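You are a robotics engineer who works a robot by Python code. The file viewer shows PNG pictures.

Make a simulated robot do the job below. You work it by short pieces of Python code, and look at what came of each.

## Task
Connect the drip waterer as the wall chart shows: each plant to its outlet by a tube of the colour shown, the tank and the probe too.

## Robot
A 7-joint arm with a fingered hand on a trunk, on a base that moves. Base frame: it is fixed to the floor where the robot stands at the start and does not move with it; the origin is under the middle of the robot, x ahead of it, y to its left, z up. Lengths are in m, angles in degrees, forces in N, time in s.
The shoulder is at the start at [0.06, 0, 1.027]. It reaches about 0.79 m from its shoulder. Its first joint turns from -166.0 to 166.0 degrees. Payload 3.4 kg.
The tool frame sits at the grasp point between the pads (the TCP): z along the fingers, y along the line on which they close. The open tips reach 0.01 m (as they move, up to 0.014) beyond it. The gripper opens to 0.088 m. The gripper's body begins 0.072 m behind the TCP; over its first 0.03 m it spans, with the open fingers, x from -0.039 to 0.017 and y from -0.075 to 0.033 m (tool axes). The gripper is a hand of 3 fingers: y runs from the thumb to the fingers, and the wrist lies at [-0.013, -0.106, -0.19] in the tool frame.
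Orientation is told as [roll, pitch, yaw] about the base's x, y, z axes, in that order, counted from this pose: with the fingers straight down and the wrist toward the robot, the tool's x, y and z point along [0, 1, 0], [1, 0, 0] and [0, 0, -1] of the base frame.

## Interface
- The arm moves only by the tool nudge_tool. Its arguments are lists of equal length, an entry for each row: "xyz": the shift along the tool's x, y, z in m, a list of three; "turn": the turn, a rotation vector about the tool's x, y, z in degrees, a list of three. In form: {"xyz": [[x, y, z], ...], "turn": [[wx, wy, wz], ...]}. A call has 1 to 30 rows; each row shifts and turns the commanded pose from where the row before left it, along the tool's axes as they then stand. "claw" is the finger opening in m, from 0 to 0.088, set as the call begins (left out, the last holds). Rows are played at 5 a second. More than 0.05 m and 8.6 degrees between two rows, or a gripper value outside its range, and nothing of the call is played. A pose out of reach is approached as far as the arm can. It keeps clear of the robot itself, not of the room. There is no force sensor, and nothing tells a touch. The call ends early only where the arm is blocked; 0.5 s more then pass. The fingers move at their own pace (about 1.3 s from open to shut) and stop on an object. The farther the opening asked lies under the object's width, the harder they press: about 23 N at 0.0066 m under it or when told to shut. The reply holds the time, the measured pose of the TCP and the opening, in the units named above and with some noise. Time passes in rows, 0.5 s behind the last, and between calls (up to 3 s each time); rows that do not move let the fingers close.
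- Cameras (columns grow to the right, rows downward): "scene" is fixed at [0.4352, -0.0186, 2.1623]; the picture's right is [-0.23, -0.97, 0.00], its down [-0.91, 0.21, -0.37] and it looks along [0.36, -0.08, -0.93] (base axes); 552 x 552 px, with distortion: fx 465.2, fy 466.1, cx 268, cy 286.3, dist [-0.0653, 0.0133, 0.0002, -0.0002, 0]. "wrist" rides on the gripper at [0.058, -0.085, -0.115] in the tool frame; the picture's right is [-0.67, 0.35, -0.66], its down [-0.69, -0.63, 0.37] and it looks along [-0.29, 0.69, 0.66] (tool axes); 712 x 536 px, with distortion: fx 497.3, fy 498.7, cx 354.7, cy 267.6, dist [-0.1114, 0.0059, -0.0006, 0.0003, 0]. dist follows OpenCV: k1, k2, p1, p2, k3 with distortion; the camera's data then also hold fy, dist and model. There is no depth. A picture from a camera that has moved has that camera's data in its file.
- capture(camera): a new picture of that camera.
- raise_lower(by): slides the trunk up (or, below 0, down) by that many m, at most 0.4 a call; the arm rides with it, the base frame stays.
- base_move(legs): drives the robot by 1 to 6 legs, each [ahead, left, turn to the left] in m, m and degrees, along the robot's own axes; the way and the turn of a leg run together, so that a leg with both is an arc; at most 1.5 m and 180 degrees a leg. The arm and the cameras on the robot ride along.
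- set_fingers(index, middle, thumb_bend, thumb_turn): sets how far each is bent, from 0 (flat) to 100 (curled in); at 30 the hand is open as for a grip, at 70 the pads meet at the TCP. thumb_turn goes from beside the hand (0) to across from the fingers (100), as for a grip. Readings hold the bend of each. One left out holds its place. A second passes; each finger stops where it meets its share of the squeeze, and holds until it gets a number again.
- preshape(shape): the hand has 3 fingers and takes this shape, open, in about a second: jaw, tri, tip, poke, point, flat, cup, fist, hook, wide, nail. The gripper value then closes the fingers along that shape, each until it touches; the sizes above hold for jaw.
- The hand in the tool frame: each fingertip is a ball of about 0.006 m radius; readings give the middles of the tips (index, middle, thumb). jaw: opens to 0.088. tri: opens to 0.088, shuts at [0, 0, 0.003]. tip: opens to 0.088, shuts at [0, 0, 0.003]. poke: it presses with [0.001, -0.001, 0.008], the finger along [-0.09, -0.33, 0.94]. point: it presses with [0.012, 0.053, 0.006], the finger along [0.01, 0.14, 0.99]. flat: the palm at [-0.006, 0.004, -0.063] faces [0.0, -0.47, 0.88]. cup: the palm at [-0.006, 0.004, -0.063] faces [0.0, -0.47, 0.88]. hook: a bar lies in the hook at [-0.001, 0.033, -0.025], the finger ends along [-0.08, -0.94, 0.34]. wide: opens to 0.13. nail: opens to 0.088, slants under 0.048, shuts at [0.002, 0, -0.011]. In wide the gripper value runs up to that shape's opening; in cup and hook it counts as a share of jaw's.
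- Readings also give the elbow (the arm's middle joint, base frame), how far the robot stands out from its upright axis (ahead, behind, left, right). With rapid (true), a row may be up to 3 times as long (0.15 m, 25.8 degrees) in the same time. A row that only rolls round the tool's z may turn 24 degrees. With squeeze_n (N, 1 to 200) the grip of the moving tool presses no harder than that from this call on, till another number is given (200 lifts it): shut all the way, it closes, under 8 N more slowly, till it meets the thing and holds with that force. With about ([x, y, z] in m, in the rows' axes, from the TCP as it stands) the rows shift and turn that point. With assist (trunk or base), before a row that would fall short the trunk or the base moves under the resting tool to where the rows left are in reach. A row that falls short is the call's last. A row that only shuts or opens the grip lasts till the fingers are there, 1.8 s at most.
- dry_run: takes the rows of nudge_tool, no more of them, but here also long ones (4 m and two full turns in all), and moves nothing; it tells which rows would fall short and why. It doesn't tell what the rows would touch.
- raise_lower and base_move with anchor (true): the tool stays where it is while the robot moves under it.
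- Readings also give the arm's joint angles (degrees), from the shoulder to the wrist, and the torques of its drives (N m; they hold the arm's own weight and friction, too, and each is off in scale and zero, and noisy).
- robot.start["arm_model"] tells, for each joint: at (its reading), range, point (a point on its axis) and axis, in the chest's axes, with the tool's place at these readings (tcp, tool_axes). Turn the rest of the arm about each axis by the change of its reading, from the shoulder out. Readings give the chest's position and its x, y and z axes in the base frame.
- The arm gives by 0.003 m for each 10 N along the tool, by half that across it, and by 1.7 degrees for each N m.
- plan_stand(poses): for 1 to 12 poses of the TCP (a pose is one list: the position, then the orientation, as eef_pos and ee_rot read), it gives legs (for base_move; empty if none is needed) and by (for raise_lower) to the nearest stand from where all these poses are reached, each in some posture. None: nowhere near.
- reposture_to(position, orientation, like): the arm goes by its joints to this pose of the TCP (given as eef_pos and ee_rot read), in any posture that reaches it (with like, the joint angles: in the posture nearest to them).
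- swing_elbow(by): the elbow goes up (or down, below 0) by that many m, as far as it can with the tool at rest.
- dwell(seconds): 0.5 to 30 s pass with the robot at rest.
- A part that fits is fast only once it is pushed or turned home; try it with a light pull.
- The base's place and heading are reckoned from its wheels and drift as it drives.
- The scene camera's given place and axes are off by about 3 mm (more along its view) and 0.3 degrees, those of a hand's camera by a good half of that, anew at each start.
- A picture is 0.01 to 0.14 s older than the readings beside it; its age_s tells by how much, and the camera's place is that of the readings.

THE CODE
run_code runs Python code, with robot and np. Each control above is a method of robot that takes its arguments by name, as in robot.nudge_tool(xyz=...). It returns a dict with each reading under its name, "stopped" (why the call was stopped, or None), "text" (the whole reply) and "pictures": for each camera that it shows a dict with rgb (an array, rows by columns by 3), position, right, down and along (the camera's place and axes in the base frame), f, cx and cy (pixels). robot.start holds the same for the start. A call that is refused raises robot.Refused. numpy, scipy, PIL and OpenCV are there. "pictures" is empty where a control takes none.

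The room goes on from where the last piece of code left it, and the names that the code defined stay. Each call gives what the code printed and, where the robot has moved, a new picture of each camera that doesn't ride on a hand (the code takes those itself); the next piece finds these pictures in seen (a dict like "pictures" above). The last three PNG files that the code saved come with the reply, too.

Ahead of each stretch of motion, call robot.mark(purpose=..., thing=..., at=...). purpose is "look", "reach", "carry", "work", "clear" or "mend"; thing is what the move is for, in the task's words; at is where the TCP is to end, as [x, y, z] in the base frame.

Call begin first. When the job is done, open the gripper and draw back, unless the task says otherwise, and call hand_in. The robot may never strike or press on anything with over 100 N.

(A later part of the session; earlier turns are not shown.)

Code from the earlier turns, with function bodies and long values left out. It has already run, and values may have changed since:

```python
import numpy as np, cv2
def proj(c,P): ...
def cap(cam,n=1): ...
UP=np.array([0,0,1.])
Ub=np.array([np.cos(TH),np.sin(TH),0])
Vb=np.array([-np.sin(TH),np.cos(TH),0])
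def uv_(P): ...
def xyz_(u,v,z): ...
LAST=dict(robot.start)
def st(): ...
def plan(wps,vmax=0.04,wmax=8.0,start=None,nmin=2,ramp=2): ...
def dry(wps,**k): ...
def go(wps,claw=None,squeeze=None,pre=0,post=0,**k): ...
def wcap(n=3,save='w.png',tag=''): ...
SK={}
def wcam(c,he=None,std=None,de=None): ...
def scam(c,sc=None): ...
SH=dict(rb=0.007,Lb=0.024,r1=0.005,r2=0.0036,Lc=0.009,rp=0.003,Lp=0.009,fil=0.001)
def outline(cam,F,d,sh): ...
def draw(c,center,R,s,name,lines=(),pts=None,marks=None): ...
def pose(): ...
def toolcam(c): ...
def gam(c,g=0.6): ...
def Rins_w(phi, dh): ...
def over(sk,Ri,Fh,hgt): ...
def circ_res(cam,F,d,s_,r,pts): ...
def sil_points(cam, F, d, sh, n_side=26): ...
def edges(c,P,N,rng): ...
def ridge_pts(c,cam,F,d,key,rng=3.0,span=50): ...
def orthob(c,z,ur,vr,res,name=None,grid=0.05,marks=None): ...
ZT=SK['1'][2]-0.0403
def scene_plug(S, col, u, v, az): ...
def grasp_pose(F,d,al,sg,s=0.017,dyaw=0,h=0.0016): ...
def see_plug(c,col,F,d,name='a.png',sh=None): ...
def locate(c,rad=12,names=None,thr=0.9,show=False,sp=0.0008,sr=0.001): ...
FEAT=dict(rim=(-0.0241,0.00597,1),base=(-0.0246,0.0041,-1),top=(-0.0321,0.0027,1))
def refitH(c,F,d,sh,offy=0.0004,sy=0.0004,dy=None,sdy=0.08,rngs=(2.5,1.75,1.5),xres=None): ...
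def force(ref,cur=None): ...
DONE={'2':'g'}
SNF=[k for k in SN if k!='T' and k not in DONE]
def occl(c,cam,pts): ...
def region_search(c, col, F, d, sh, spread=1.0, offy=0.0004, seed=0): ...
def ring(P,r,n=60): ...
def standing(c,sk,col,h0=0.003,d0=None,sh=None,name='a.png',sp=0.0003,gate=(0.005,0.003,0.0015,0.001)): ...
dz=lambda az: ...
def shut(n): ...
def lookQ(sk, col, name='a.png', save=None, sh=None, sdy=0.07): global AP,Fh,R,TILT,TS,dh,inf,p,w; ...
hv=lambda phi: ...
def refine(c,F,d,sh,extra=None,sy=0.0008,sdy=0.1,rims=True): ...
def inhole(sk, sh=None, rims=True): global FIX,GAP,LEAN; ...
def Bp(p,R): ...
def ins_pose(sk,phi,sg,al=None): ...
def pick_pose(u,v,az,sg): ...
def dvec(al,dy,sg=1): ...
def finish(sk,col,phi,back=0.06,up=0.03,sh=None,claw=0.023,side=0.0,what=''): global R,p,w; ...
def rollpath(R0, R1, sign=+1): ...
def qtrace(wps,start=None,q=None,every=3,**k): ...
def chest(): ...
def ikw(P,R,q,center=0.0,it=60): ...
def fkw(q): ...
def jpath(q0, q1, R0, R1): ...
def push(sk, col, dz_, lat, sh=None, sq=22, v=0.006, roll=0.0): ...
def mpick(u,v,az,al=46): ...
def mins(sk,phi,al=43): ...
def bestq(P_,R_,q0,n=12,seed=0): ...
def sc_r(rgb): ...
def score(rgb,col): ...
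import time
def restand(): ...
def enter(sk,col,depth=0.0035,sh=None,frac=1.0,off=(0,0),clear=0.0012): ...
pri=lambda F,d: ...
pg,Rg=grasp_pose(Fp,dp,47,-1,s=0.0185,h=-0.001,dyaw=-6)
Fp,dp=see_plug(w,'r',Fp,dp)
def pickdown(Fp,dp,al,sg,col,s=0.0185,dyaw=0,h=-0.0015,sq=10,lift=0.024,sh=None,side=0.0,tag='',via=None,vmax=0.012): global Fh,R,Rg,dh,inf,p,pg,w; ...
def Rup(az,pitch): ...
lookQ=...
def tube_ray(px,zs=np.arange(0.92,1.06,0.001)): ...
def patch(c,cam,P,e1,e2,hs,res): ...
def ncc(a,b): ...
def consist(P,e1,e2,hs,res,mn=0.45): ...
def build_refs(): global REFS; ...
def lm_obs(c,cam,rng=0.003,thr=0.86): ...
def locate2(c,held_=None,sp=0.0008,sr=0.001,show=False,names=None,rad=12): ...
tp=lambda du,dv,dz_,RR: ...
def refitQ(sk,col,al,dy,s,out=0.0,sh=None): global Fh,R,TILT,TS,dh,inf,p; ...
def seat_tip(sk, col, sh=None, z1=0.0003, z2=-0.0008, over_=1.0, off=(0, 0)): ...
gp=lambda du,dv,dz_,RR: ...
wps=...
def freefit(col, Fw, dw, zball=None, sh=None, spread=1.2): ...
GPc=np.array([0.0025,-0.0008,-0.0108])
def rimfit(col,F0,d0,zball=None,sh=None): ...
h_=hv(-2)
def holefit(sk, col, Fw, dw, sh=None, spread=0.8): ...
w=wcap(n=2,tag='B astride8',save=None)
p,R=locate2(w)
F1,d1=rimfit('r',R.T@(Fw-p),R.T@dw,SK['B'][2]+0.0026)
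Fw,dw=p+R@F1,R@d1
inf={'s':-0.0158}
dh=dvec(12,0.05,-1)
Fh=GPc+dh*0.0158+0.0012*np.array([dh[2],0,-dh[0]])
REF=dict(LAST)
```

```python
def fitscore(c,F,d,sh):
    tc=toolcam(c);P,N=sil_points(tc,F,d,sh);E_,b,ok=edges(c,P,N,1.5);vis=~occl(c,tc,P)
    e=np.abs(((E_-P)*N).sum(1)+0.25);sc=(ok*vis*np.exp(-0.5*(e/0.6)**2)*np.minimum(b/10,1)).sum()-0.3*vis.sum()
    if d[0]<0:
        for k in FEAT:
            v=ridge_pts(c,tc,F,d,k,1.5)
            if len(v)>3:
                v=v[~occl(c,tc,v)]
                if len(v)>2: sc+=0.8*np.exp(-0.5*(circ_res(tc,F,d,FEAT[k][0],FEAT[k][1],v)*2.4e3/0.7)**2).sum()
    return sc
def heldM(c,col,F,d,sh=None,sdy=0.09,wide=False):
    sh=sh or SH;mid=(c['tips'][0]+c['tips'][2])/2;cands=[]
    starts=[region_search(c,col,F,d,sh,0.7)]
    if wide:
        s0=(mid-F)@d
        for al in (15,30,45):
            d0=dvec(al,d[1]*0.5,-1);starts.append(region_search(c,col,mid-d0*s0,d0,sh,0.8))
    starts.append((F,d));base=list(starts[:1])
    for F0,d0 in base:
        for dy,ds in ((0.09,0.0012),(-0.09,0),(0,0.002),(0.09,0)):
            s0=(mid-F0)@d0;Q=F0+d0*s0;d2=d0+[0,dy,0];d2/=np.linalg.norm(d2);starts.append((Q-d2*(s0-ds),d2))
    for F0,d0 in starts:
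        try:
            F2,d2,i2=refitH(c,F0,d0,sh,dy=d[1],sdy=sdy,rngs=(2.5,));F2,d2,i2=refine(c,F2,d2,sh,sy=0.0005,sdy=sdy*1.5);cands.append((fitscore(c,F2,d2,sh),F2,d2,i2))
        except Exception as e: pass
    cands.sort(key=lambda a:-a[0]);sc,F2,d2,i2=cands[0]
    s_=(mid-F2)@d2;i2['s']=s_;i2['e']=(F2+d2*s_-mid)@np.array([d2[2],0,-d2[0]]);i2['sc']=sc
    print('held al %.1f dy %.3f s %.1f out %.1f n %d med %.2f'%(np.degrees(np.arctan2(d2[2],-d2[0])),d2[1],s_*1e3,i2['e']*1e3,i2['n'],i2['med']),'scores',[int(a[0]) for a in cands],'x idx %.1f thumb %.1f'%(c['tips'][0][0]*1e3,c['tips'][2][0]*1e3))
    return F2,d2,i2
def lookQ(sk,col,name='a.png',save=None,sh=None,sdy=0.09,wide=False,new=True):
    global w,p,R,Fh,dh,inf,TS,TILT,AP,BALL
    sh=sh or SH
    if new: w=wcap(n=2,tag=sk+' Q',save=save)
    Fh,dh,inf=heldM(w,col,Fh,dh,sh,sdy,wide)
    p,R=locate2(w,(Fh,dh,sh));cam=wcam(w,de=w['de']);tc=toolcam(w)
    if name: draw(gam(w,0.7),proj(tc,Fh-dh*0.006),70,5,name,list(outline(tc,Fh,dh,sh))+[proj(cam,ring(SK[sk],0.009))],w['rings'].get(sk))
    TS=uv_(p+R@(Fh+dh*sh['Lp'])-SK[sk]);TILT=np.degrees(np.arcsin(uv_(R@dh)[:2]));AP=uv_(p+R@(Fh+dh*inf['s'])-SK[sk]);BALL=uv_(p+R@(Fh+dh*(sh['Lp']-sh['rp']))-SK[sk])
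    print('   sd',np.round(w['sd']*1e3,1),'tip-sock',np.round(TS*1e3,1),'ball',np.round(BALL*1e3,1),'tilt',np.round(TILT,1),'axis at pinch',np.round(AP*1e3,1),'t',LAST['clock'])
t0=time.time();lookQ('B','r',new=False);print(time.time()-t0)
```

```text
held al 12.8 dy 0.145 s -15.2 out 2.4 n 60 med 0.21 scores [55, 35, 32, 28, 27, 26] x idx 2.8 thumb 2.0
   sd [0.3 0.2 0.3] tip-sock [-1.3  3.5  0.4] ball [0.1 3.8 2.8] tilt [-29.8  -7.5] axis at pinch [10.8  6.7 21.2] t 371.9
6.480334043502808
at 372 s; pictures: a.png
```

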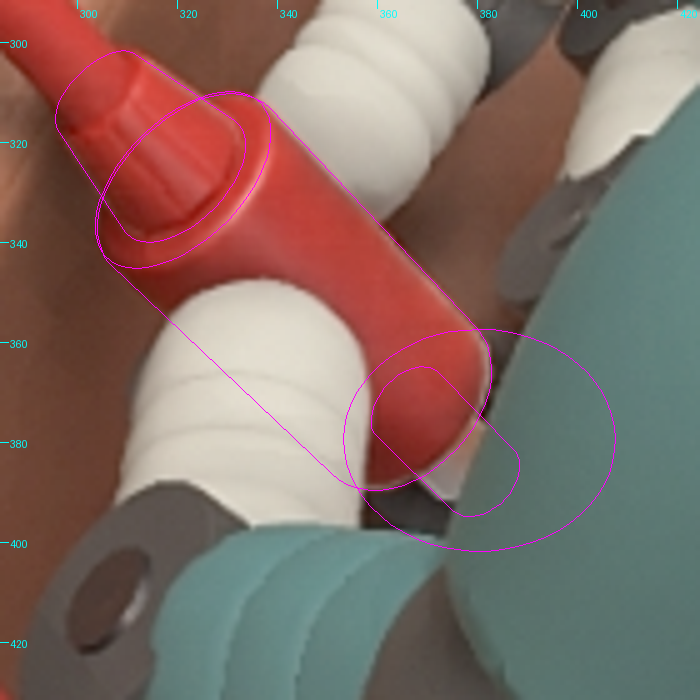

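```python
Cc=Fh+dh*0.0062;G=Fh+dh*inf['s'];lev=0.0062-inf['s'];H=SK['B']
robot.mark(purpose='work',thing='red tube in plant B',at=list(map(float,over('B',Rins_w(0,dvec(43,0,-1)),Fh,0.0))))
a=np.radians(16);dn=-(UP*np.cos(a)+Ub*np.sin(a)+Vb*0.08);dn/=np.linalg.norm(dn)
go([(H+UP*0.0026+Vb*-0.0003-R@Cc,R),(H+UP*0.0006-R@Cc,R),(H+UP*0.0006-dn*lev-R@G,R)],start=(p,R),vmax=0.003,squeeze=14,claw=0.0);st();print(force(REF))
dh=R.T@dn;Fh=G-dh*inf['s']
lookQ('B','r',wide=True)
```

```text
t 373.7 uvz [ 1.0201 -0.0374  0.9431] rpy [47.4, -0.3, -82.3] gap 0.007 q [-16.5, 90.7, -85.5, 31.8, 44.5, 42.3, 113.3] elb [0.5657 0.124  1.0761]
   tips [[0.0028, 0.0089, -0.01], [-0.0066, -0.0018, -0.0488], [0.0026, -0.011, -0.0124]] bend [74.0, 100.0, 50.0, 100.0] tq [0.78, -13.29, -2.85, 0.73, -0.18, 0.42, -0.18]
[-5.   1.4 -1.7]
held al 23.0 dy 0.063 s -15.6 out 2.9 n 67 med 0.15 scores [64, 63, 63, 63, 62, 62, 62, 41, 34] x idx 2.8 thumb 2.6
   sd [0.3 0.3 0.3] tip-sock [ 0. -1. -2.] ball [ 1.  -0.8  0.7] tilt [-19.6  -3.2] axis at pinch [ 8.3  0.4 21.2] t 373.7
at 374 s; pictures: scene, a.png
```

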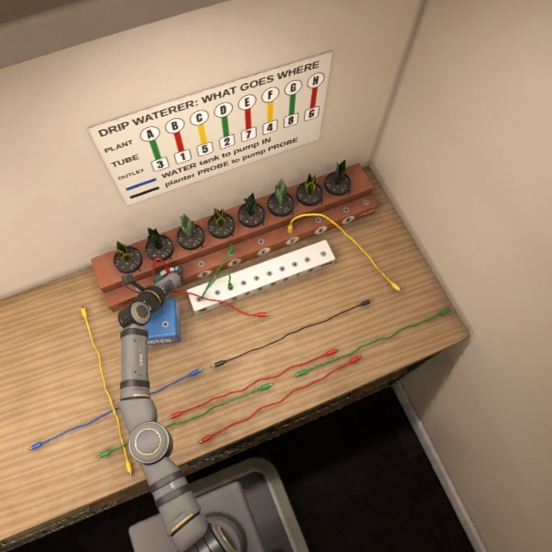

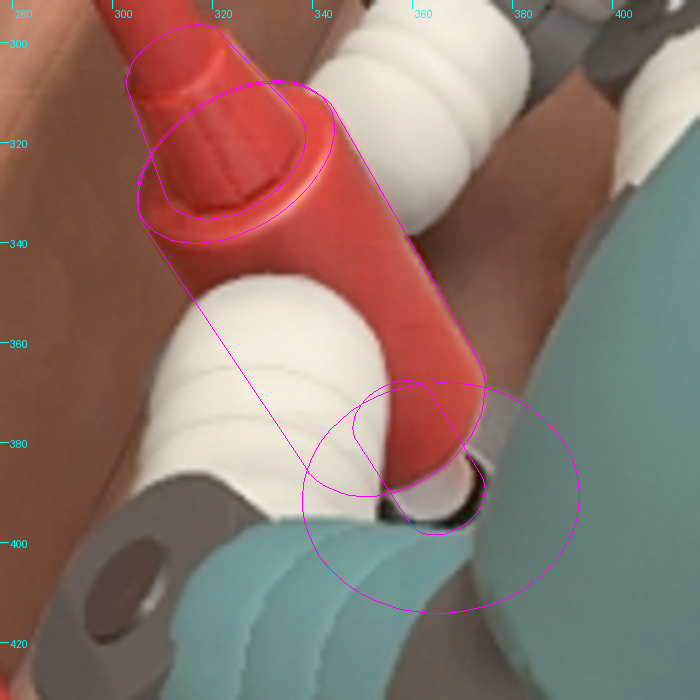

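```python
G=Fh+dh*inf['s'];lev=0.0062-inf['s']
go([(H+UP*(0.0004+lev)-Ub*0.0012+Vb*0.0002-R@G,R)],start=(p,R),vmax=0.004,squeeze=14,claw=0.0);st();print(force(REF))
dh=R.T@-(UP*0.997+Ub*0.06);dh/=np.linalg.norm(dh);Fh=G-dh*inf['s']
lookQ('B','r',wide=True);inhole('B')
```

```text
t 375.0 uvz [ 1.0076 -0.0385  0.9428] rpy [47.4, -0.3, -82.3] gap 0.0068 q [-22.1, 89.7, -84.5, 42.3, 47.2, 38.8, 108.3] elb [0.5602 0.1473 1.0767]
   tips [[0.0028, 0.0089, -0.01], [-0.0066, -0.0018, -0.0488], [0.0026, -0.011, -0.0124]] bend [74.0, 100.0, 50.0, 100.0] tq [-0.27, -13.97, -4.53, -0.34, -0.04, -0.09, -0.1]
[-3.1  2.7 -0.4]
held al 46.1 dy -0.008 s -17.0 out 3.1 n 49 med 0.11 scores [50, 50, 50, 49, 49, 49, 48, 48, 48] x idx 2.8 thumb 2.6
   sd [0.3 0.2 0.3] tip-sock [-0.5  0.5 -2.7] ball [-0.6  0.5  0.1] tilt [3.4 0.1] axis at pinch [-2.   0.5 23.2] t 375.0
   in hole: gap 5.8 lean [-3.7  0. ] fix [ 1.7 -0. ] {'n': 44, 'med': 0.12, 'dl': np.float64(0.02)}
at 375 s; pictures: scene, a.png
```

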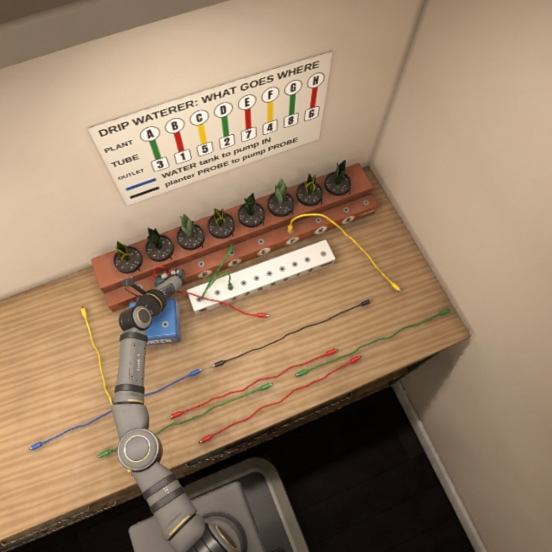

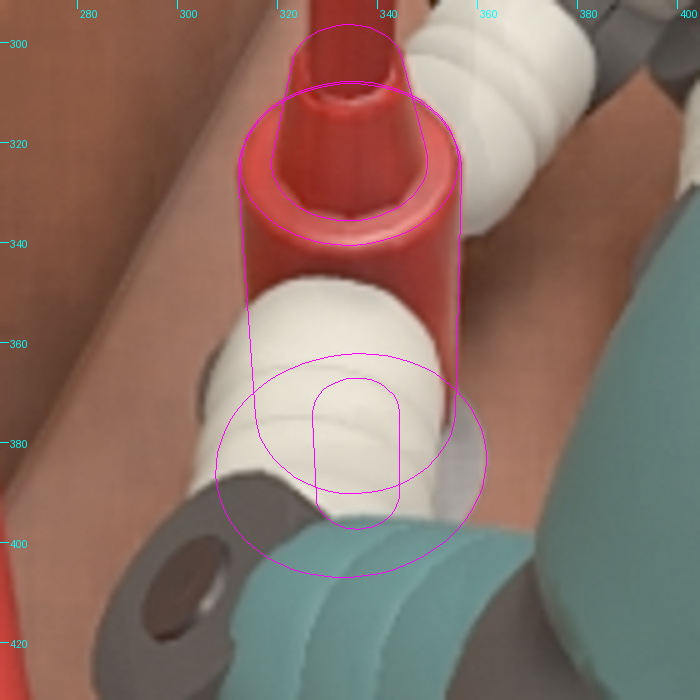

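```python
REF=dict(LAST)
lat=Ub*0.0012+Vb*0.0010
go([(p+lat*0.9-UP*0.002,R),(p+lat-UP*0.0115,R)],start=(p,R),vmax=0.008,squeeze=22,claw=0.0);print(force(REF));st()
lookQ('B','r',save='w.png');inhole('B')
```

```text
[ 5.  -0.6 -8. ]
t 376.7 uvz [ 1.0071 -0.0366  0.9376] rpy [47.5, -0.5, -82.5] gap 0.0064 q [-21.9, 90.7, -84.5, 41.8, 47.0, 38.5, 109.4] elb [0.5612 0.1463 1.0732]
   tips [[0.0029, 0.0098, -0.0104], [-0.0066, -0.0018, -0.0488], [0.0006, -0.0112, -0.0107]] bend [74.0, 100.0, 50.0, 100.0] tq [-0.28, -9.37, -1.97, -1.54, 0.39, 0.24, -0.19]
held al 35.1 dy 0.066 s -11.4 out 8.5 n 64 med 0.13 scores [64, 63, 55, 53, 46, -6] x idx 2.9 thumb 0.6
   sd [0.3 0.3 0.4] tip-sock [-0.5 -0.4 -5.8] ball [-0.1 -0.2 -3. ] tilt [-7.6 -3.8] axis at pinch [ 2.2  0.9 14.4] t 376.7
   in hole: gap 3.6 lean [7.1 4.3] fix [-2.2 -1.4] {'n': 70, 'med': 0.17, 'dl': np.float64(-0.02)}
at 377 s; pictures: scene, w.png, a.png
```

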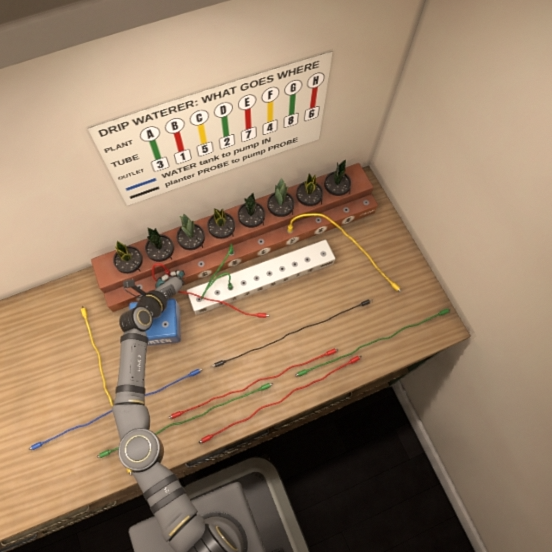

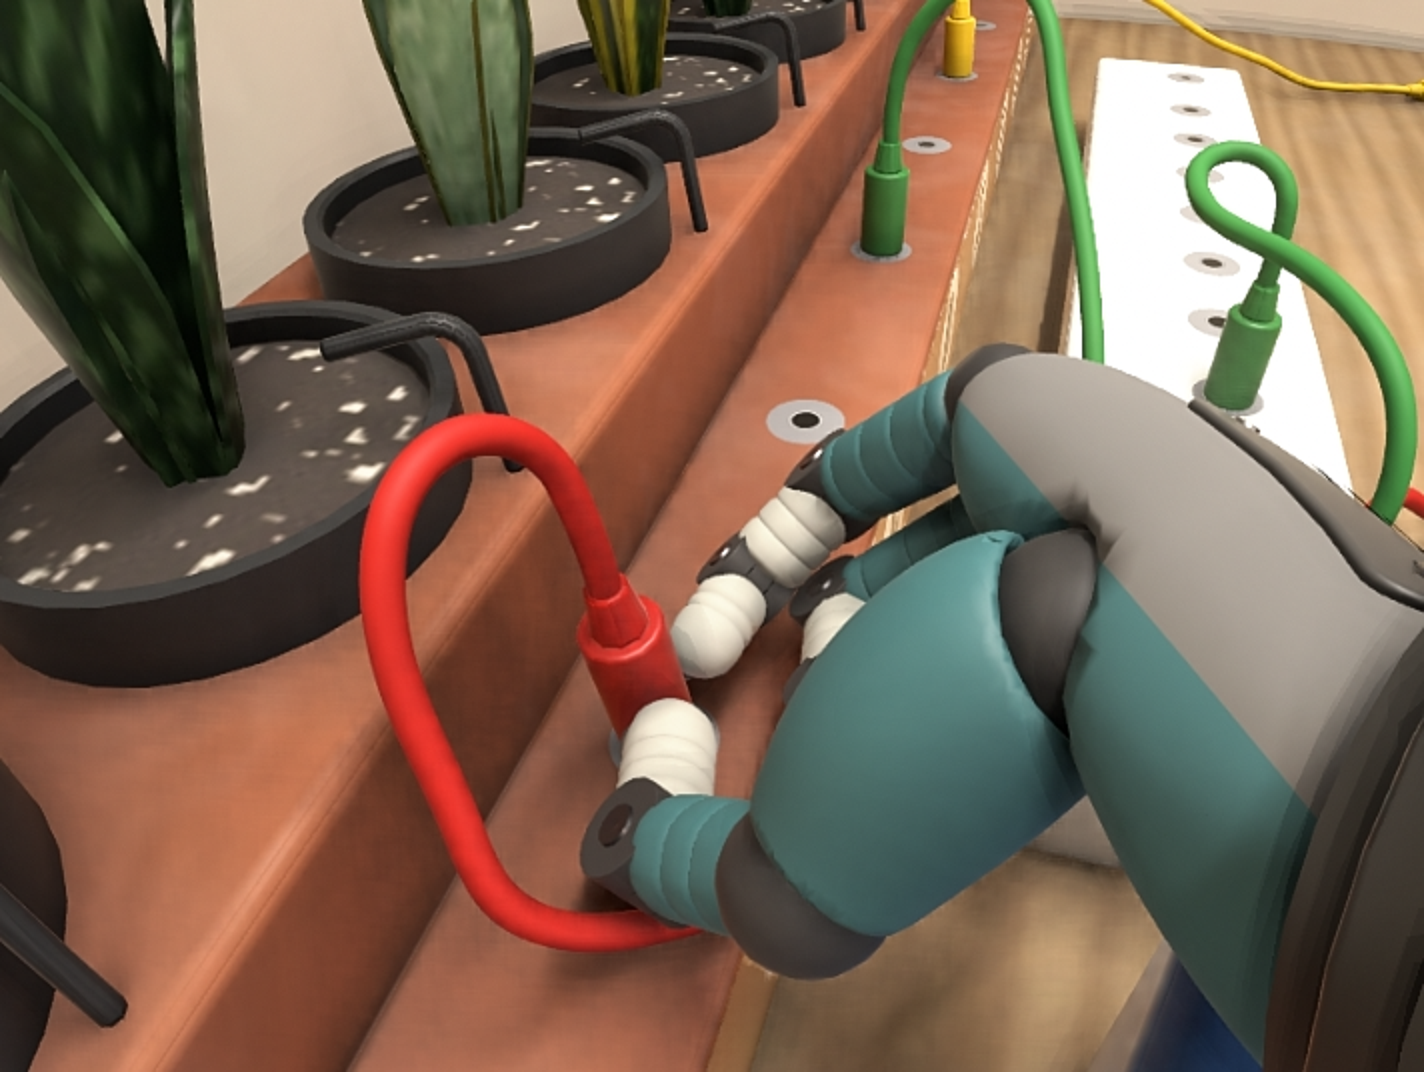

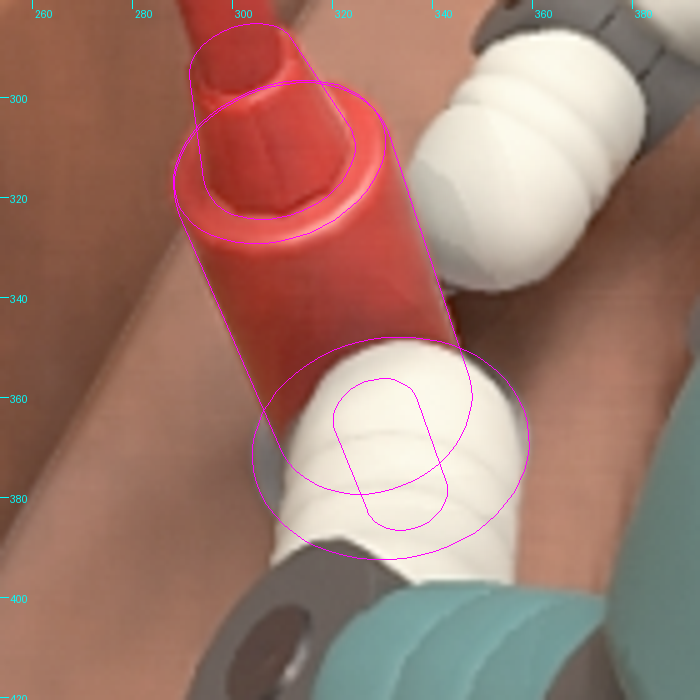

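```python
Fw,dw=p+R@Fh,R@dh;tgt=Fw-dw*0.0185
go([(p+UP*0.005,R),(tgt-R@GPc+UP*0.0045-h_*0.003,R)],start=(p,R),vmax=0.006,claw=0.019,post=1);st()
w=wcap(n=2,tag='B astride9',save=None);p,R=locate2(w)
Fw,dw=holefit('B','r',Fw,dw)
```

```text
t 377.9 uvz [ 1.0137 -0.0364  0.9428] rpy [47.4, -0.3, -82.3] gap 0.0197 q [-18.8, 90.6, -85.5, 35.9, 46.1, 41.1, 111.3] elb [0.5623 0.1358 1.0765]
   tips [[0.002, 0.0172, -0.01], [-0.0067, -0.0039, -0.0425], [0.0012, -0.0159, -0.012]] bend [71.0, 95.0, 50.0, 100.0] tq [1.55, -14.16, -4.2, -0.33, -0.29, -0.37, 0.03]
al 36.6 dy 0.05 s -17.5 out 1.5 y 1.2 gap 3.9 lean [6.1 2.9] 71 0.29
at 378 s; pictures: scene, a.png
```

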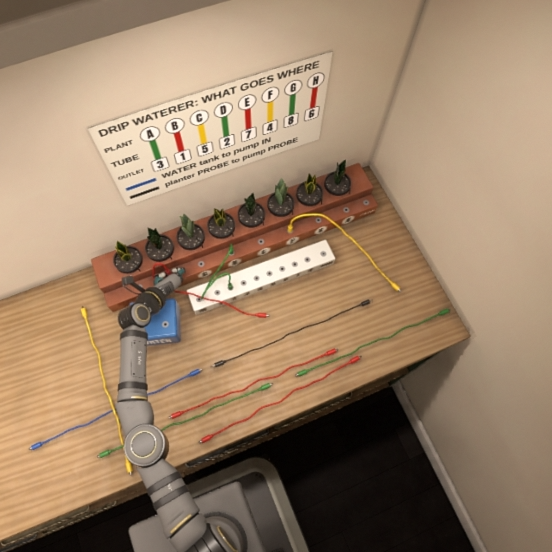

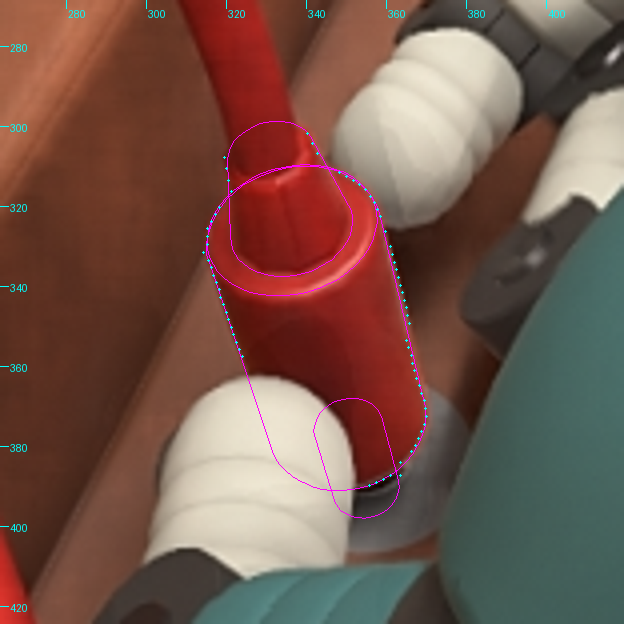

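```python
go([(p+h_*0.001-Vb*0.0016,R)],start=(p,R),vmax=0.003,nmin=1,claw=0.0,squeeze=22,post=3);st()
inf={'s':-0.0175};dh=R.T@dw;Fh=GPc+dh*0.0175
lookQ('B','r',name=None);inhole('B');REF=dict(LAST)
if -1.2<inf['e']<2.2:
    lat=FIX+Ub*0.0008+Vb*0.0008
    go([(p+FIX*0.9,R),(p+lat-UP*0.0105,R)],start=(p,R),vmax=0.006);print(force(REF));st()
    lookQ('B','r',save='w.png');inhole('B')
```

```text
t 380.6 uvz [ 1.0164 -0.0374  0.9436] rpy [47.2, -0.3, -82.3] gap 0.0067 q [-17.7, 90.7, -85.8, 34.1, 45.8, 41.7, 112.0] elb [0.5647 0.1313 1.0758]
   tips [[0.0053, 0.0088, -0.0099], [-0.0067, -0.0023, -0.0495], [0.0009, -0.0107, -0.012]] bend [74.0, 100.0, 50.0, 100.0] tq [0.85, -13.67, -3.48, -0.52, -0.08, 0.18, -0.06]
held al 37.2 dy 0.010 s -17.6 out -1.8 n 56 med 0.16 scores [58, 52, 52, 51, 50, 16] x idx 5.3 thumb 0.9
   sd [0.3 0.3 0.3] tip-sock [-0.6  0.  -4.1] ball [-0.3  0.1 -1.3] tilt [-5.5 -0.7] axis at pinch [ 1.9  0.3 22.4] t 380.6
   in hole: gap 4.7 lean [5.4 0.7] fix [-2.4 -0.3] {'n': 56, 'med': 0.14, 'dl': np.float64(-0.0)}
[-0.7  2.  -7.9]
t 382.1 uvz [ 1.0146 -0.0389  0.9358] rpy [47.4, -0.4, -82.2] gap 0.0072 q [-18.1, 91.4, -85.6, 34.9, 45.6, 40.7, 112.4] elb [0.5657 0.1317 1.0721]
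   tips [[0.0039, 0.0094, -0.0097], [-0.0076, -0.0026, -0.05], [0.0043, -0.0103, -0.0125]] bend [74.0, 100.0, 50.0, 100.0] tq [-0.83, -8.19, -0.98, -1.13, 0.57, 1.13, -0.25]
held al 42.5 dy -0.060 s -16.3 out -2.7 n 53 med 0.19 scores [53, 51, 51, 49, 17, 13] x idx 3.9 thumb 4.3
   sd [0.3 0.2 0.3] tip-sock [ 0.1  0.3 -9.1] ball [ 0.1  0.2 -6.3] tilt [0.1 3. ] axis at pinch [ 0.1 -1.  16.2] t 382.1
   in hole: gap -0.1 lean [-0.  -3.1] fix [0. 1.] {'n': 56, 'med': 0.2, 'dl': np.float64(-0.07)}
at 382 s; pictures: scene, w.png, a.png
```

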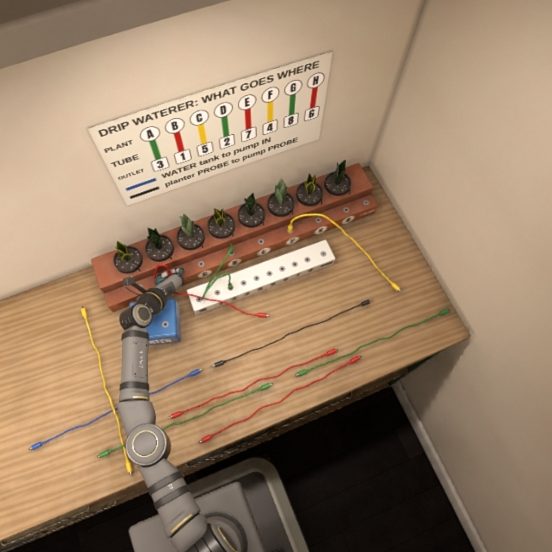

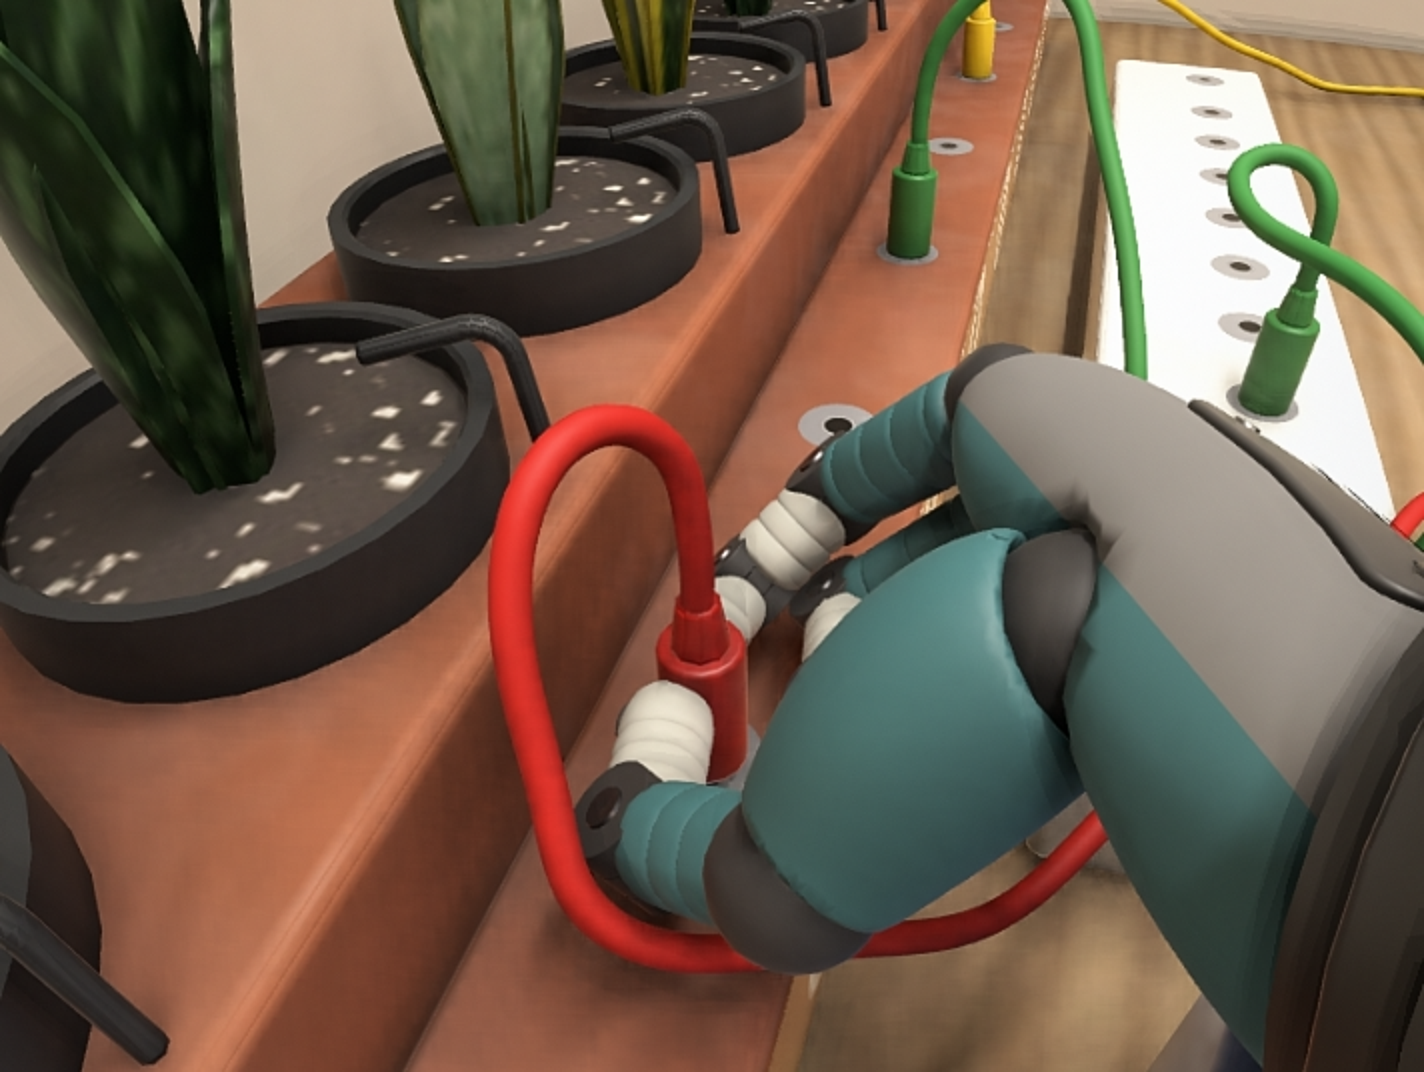

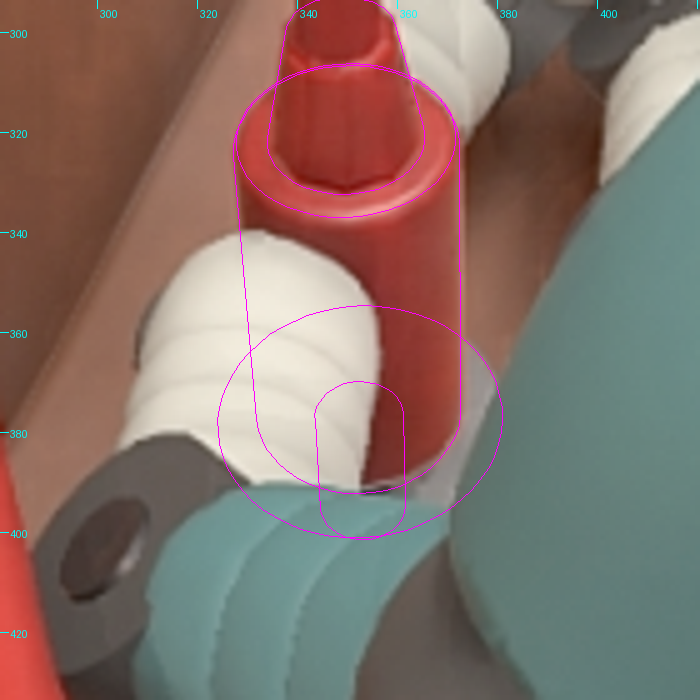

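```python
def finish(sk,col,phi,back=0.06,up=0.03,sh=None,claw=0.023,side=0.0,what='',extra=0.002,b1=0.016):
    global w,p,R
    fz=-force(REF)[2];dz_=max(fz,0)*0.00055+extra
    go([(p+UP*dz_,R)],start=(p,R),vmax=0.008);print('pull',force(REF));lookQ(sk,col,sh=sh,name=None);inhole(sk,sh)
    if GAP>0.0012: print('NOT HOME');return False
    h=hv(phi);wps=[(p-h*b1+UP*0.002,R),(p-h*back+UP*up+np.cross(UP,h)*side,R)]
    robot.mark(purpose='clear',thing=what,at=list(map(float,wps[-1][0])))
    go(wps,start=(p,R),claw=claw,pre=2,vmax=0.025);st();DONE[sk]=col
    if sk in SNF: SNF.remove(sk)
    w=wcap(n=2,tag=sk+' clear');p,R=locate2(w);standing(w,sk,col,h0=0.0,sh=sh);return True
finish('B','r',-2,back=0.06,up=0.05,what='red tube at plant B',side=-0.01)
S=scam(cap('scene',4));orthob(S,ZT+0.004,(0.6,1.1),(-0.45,0.3),0.0006,'o.png')
```

```text
pull [-0.3  1.2  2. ]
held al 44.4 dy -0.023 s -17.0 out -2.8 n 44 med 0.30 scores [49, 48, 47, 47, 46, 46] x idx 3.9 thumb 3.2
   sd [0.3 0.2 0.3] tip-sock [ 0.3 -0.2 -9. ] ball [ 0.2 -0.2 -6.2] tilt [1.7 1. ] axis at pinch [-0.5 -0.7 16.9] t 382.8
   in hole: gap 0.2 lean [-1.7 -1.2] fix [0.6 0.4] {'n': 50, 'med': 0.3, 'dl': np.float64(-0.09)}
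t 385.6 uvz [ 0.9537 -0.0439  0.9886] rpy [47.3, 0.0, -82.3] gap 0.0242 q [-36.7, 78.4, -80.5, 71.2, 51.3, 30.7, 90.4] elb [0.5321 0.2075 1.1284]
   tips [[0.0015, 0.0183, -0.0112], [-0.0072, -0.0047, -0.0399], [0.002, -0.0175, -0.0121]] bend [70.0, 93.0, 50.0, 100.0] tq [1.2, -12.59, -6.43, -0.89, -0.19, -0.43, -0.07]
standing: gap 0.3 tilt [ 1.3 -1.2] rear [-0.4  0.3 24.6] 84 0.2 [0.33 0.2  0.49 0.7  0.24]
at 386 s; pictures: scene, w.png, a.png, o.png
```

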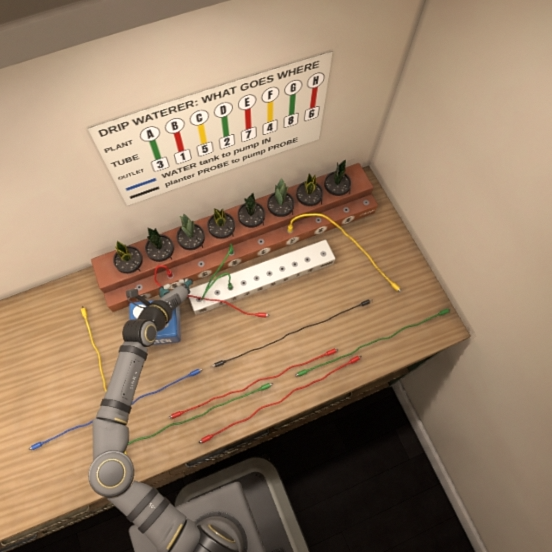

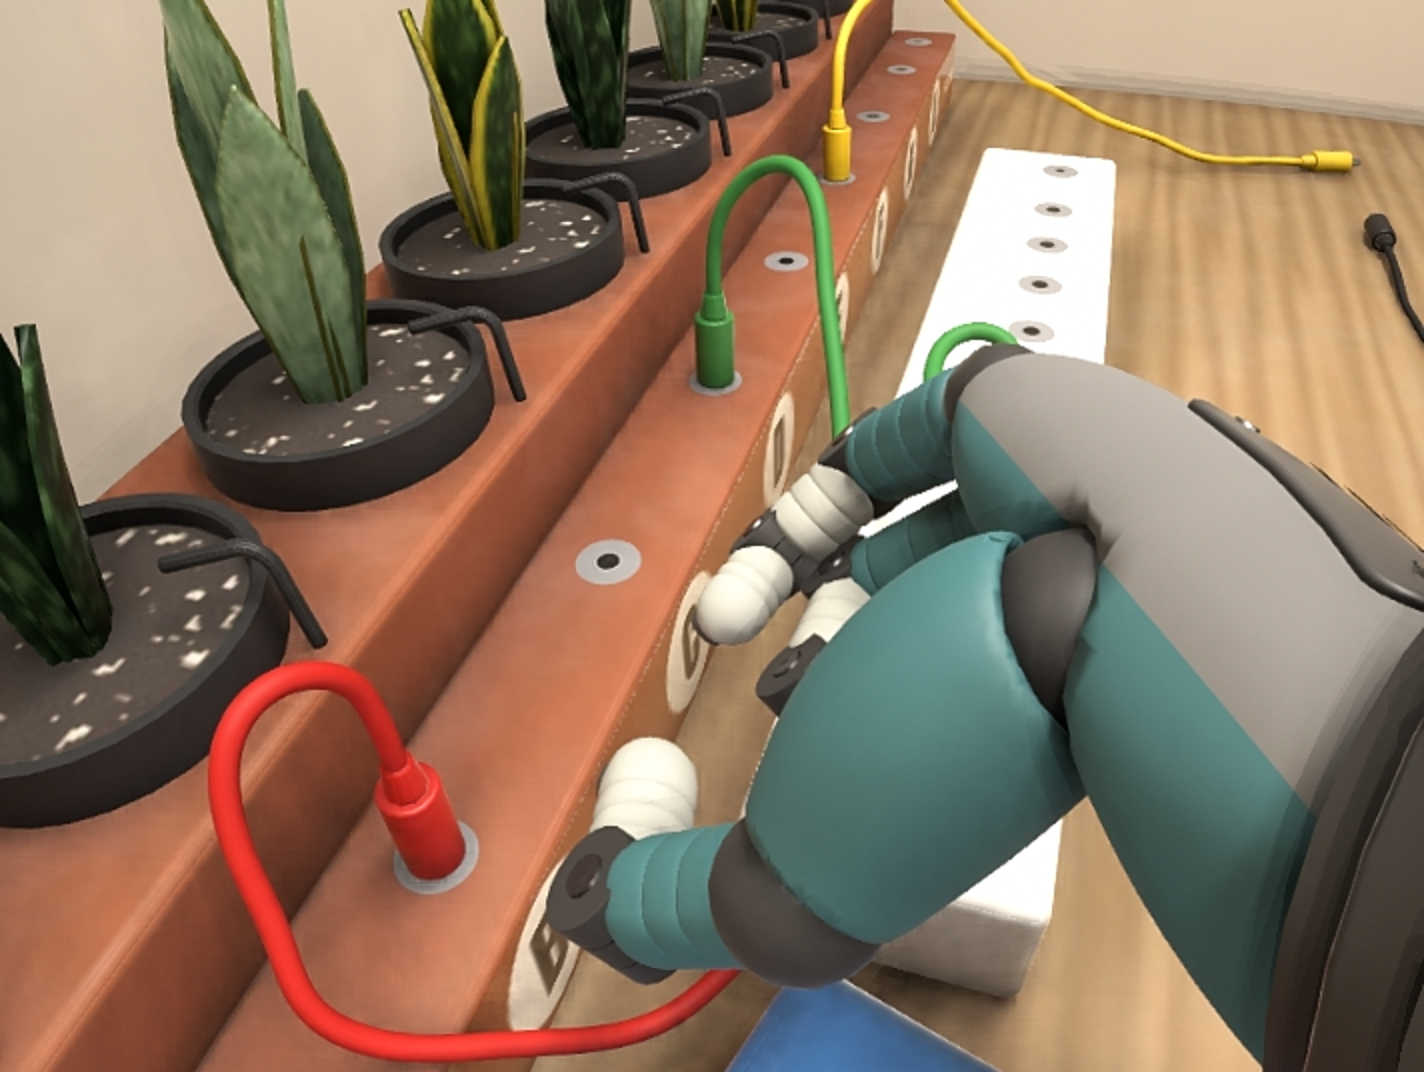

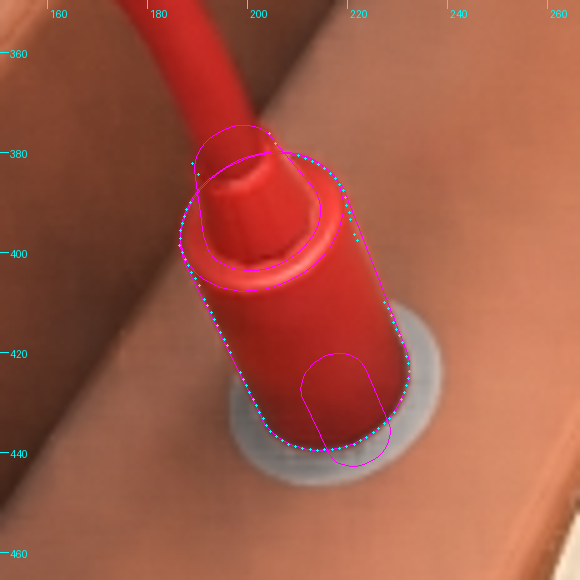

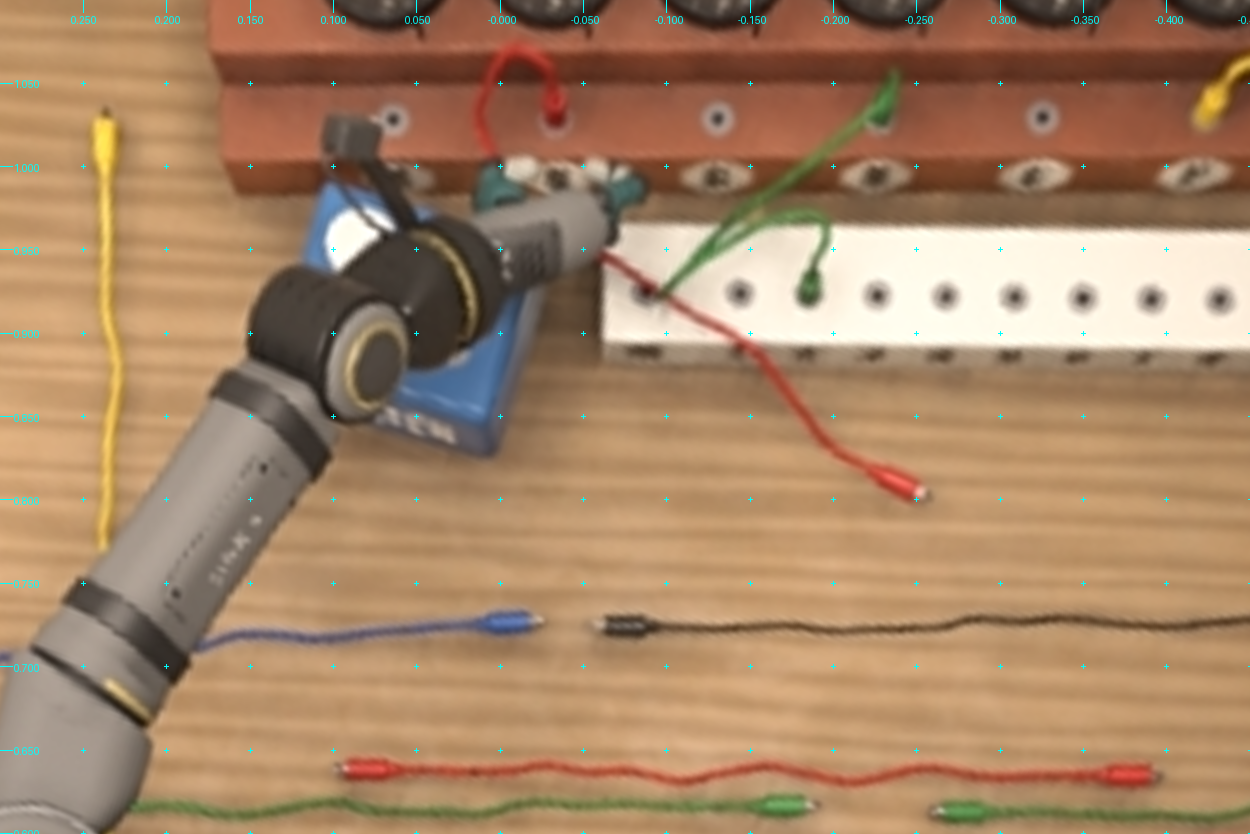

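```python
def to_hover(col,u,v,az,vias,al=48,dyaw=0,back=0.02,seed=None,sh=None,thing='',claw=0.023,run=True,scene=True,hgt=0.04,purpose='reach'):
    # vias: [(u,v,z,share of the turn)]
    global Fp,dp,w,p,R,wps
    if scene: Fp,dp=scene_plug(S,col,u,v,az)
    else: dp=dz(az);Fp=xyz_(u,v,ZT+0.0064)+dp*0.0124
    pg,Rg=grasp_pose(Fp,dp,al,-1,s=0.018,h=-0.001,dyaw=dyaw);ph=pg+UP*hgt-dp*back
    q0=np.array(LAST['joint angles']);q1=bestq(ph,Rg,q0 if seed is None else np.array(seed,float));f=jpath(q0,q1,R,Rg)
    wps=[(xyz_(*a[:3]),f(a[3])) for a in vias]+[(ph,Rg)]
    r=dry(wps,start=(p,R))
    if 'every row' not in r['text'] or not run: qtrace(wps,start=(p,R));return
    robot.mark(purpose=purpose,thing=thing,at=list(map(float,pg)))
    go(wps,start=(p,R),claw=claw);st()
    w=wcap(n=2,tag=thing+' hover');p,R=locate(w)
    Fp,dp=see_plug(w,col,Fp,dp,sh=sh)
to_hover('r',0.811,-0.24,-118,[(0.895,-0.085,1.035,0.2),(0.835,-0.18,1.005,0.7)],thing='red tube for B-1, free plug')
```

```text
plug [ 0.8101 -0.2367  0.8862] az -117
140 45 [-20  72 -64  75  10  26   4]
142 43 [-21  75 -67  75  18  26  -1]
142 43 [-21  75 -68  75  19  26  -2]
143 41 [-22  76 -70  75  24  27  -5]
16 rows: every row is in reach
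fingertips at the last pose, as now bent (base frame): [[0.863, -0.081, 0.925], [0.846, -0.06, 0.951], [0.829, -0.07, 0.926]]
t 389.4 uvz [ 0.814  -0.2259  0.9191] rpy [-48.0, 0.3, -17.2] gap 0.0242 q [-19.2, 73.5, -63.5, 74.3, 11.2, 25.3, 3.5] elb [0.5558 0.139  1.1467]
   tips [[0.0015, 0.0183, -0.0112], [-0.0072, -0.0047, -0.0399], [0.002, -0.0175, -0.0121]] bend [70.0, 93.0, 50.0, 100.0] tq [1.63, -11.81, -5.5, -1.96, -0.23, -0.32, -0.08]
seen [ 0.8096 -0.2404  0.8857] az -115.1 el -1.0 moved [-0.2 -3.8 -0.8] h 5.9 90 0.13
at 389 s; pictures: scene, w.png, a.png
```

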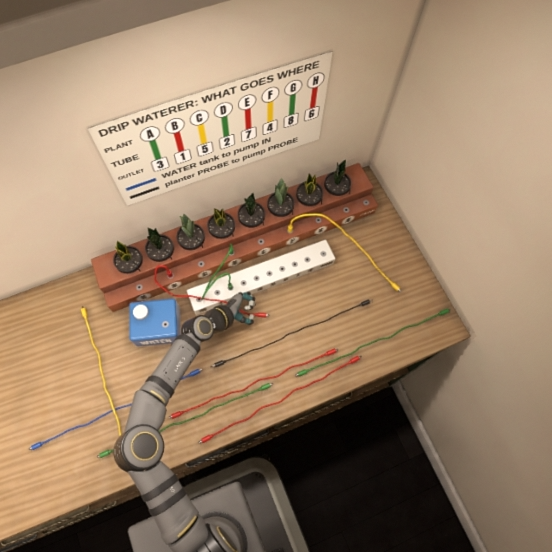

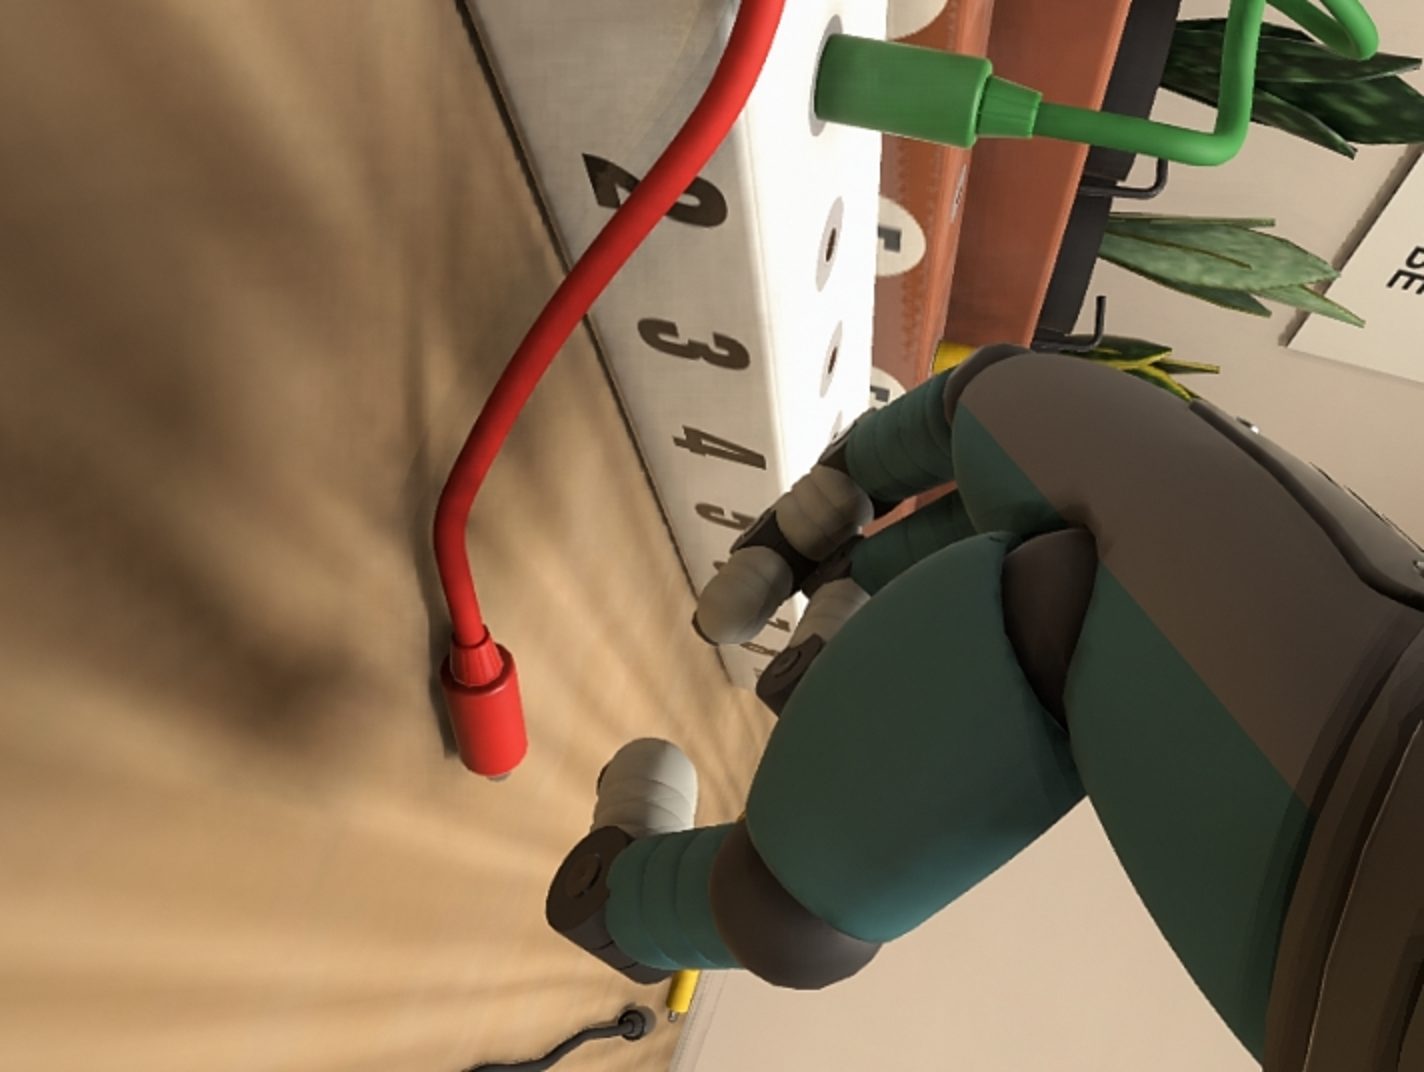

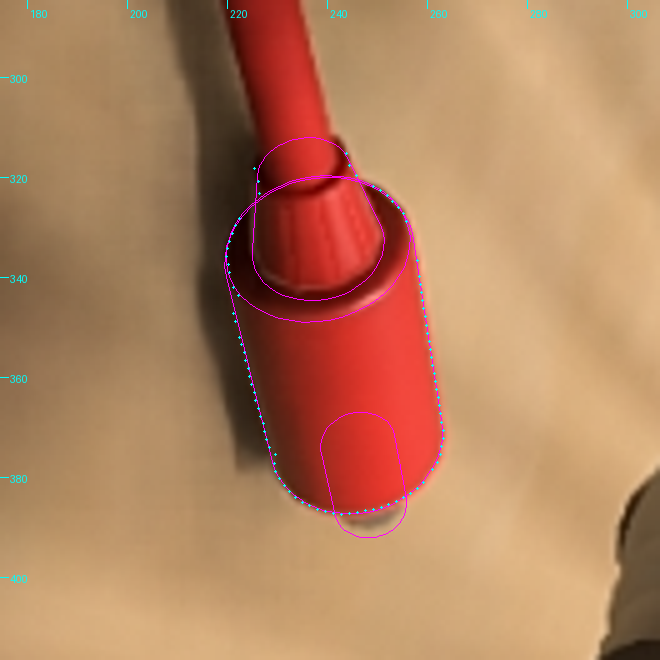

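```python
def pickdown(Fp,dp,al,sg,col,s=0.019,dyaw=0,h=-0.0018,sq=10,lift=0.022,sh=None,side=0.0,tag='',via=None,vmax=0.012):
    global w,p,R,Fh,dh,inf,pg,Rg
    pg,Rg=grasp_pose(Fp,dp,al,sg,s=s,dyaw=dyaw,h=h);ref=dict(LAST);y=Rg[:,1];dd=dp-UP*dp[2]
    via=via or [(0.0,0.010)]
    wps=[(pg+y*v[0]+UP*v[1]-dd*(v[2] if len(v)>2 else 0),Rg) for v in via]+[(pg+y*side,Rg)];pg=pg+y*side
    r=robot.dry_run(**dict(zip(('xyz','turn'),plan(wps,start=(p,R),vmax=vmax)[:2])))
    if 'every row' not in r['text']: print(r['text']);return
    go(wps,start=(p,R),vmax=vmax);f1=force(ref)
    shut(sq);print('down force',f1,'closed',force(ref),'gap',LAST['finger_gap'])
    p0,R0=pose();go([(p0+UP*lift,R0)],vmax=0.012);st()
    w=wcap(n=2,tag=tag+' lifted');p,R=locate(w)
    d0=dvec(al,0,sg);mid=(w['tips'][0]+w['tips'][2])/2
    Fh,dh,inf=heldM(w,col,mid+d0*(s-0.001),d0,sh=sh);tc=toolcam(w)
    draw(gam(w,0.7),proj(tc,Fh-dh*0.009),60,5,'a.png',outline(tc,Fh,dh,sh or SH))
pickdown(Fp,dp,48,-1,'r',tag='R1L2')
```

```text
down force [-0.3  0.6 -4.2] closed [-3.9  2.9 -6.6] gap 0.0114
t 393.3 uvz [ 0.8082 -0.2457  0.9003] rpy [-48.1, -0.3, -15.5] gap 0.0076 q [-16.4, 74.9, -61.6, 75.5, 11.0, 19.4, 2.9] elb [0.5598 0.1271 1.1391]
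   tips [[0.0031, 0.0094, -0.0097], [-0.0077, -0.0033, -0.0481], [0.002, -0.0131, -0.0104]] bend [74.0, 99.0, 50.0, 100.0] tq [0.82, -12.77, -5.6, -1.91, -0.15, -0.16, -0.03]
held al 45.2 dy 0.034 s -17.6 out 0.2 n 62 med 0.12 scores [59, 57, 56, 55, 55, 50] x idx 3.1 thumb 2.0
at 393 s; pictures: scene, w.png, a.png
```

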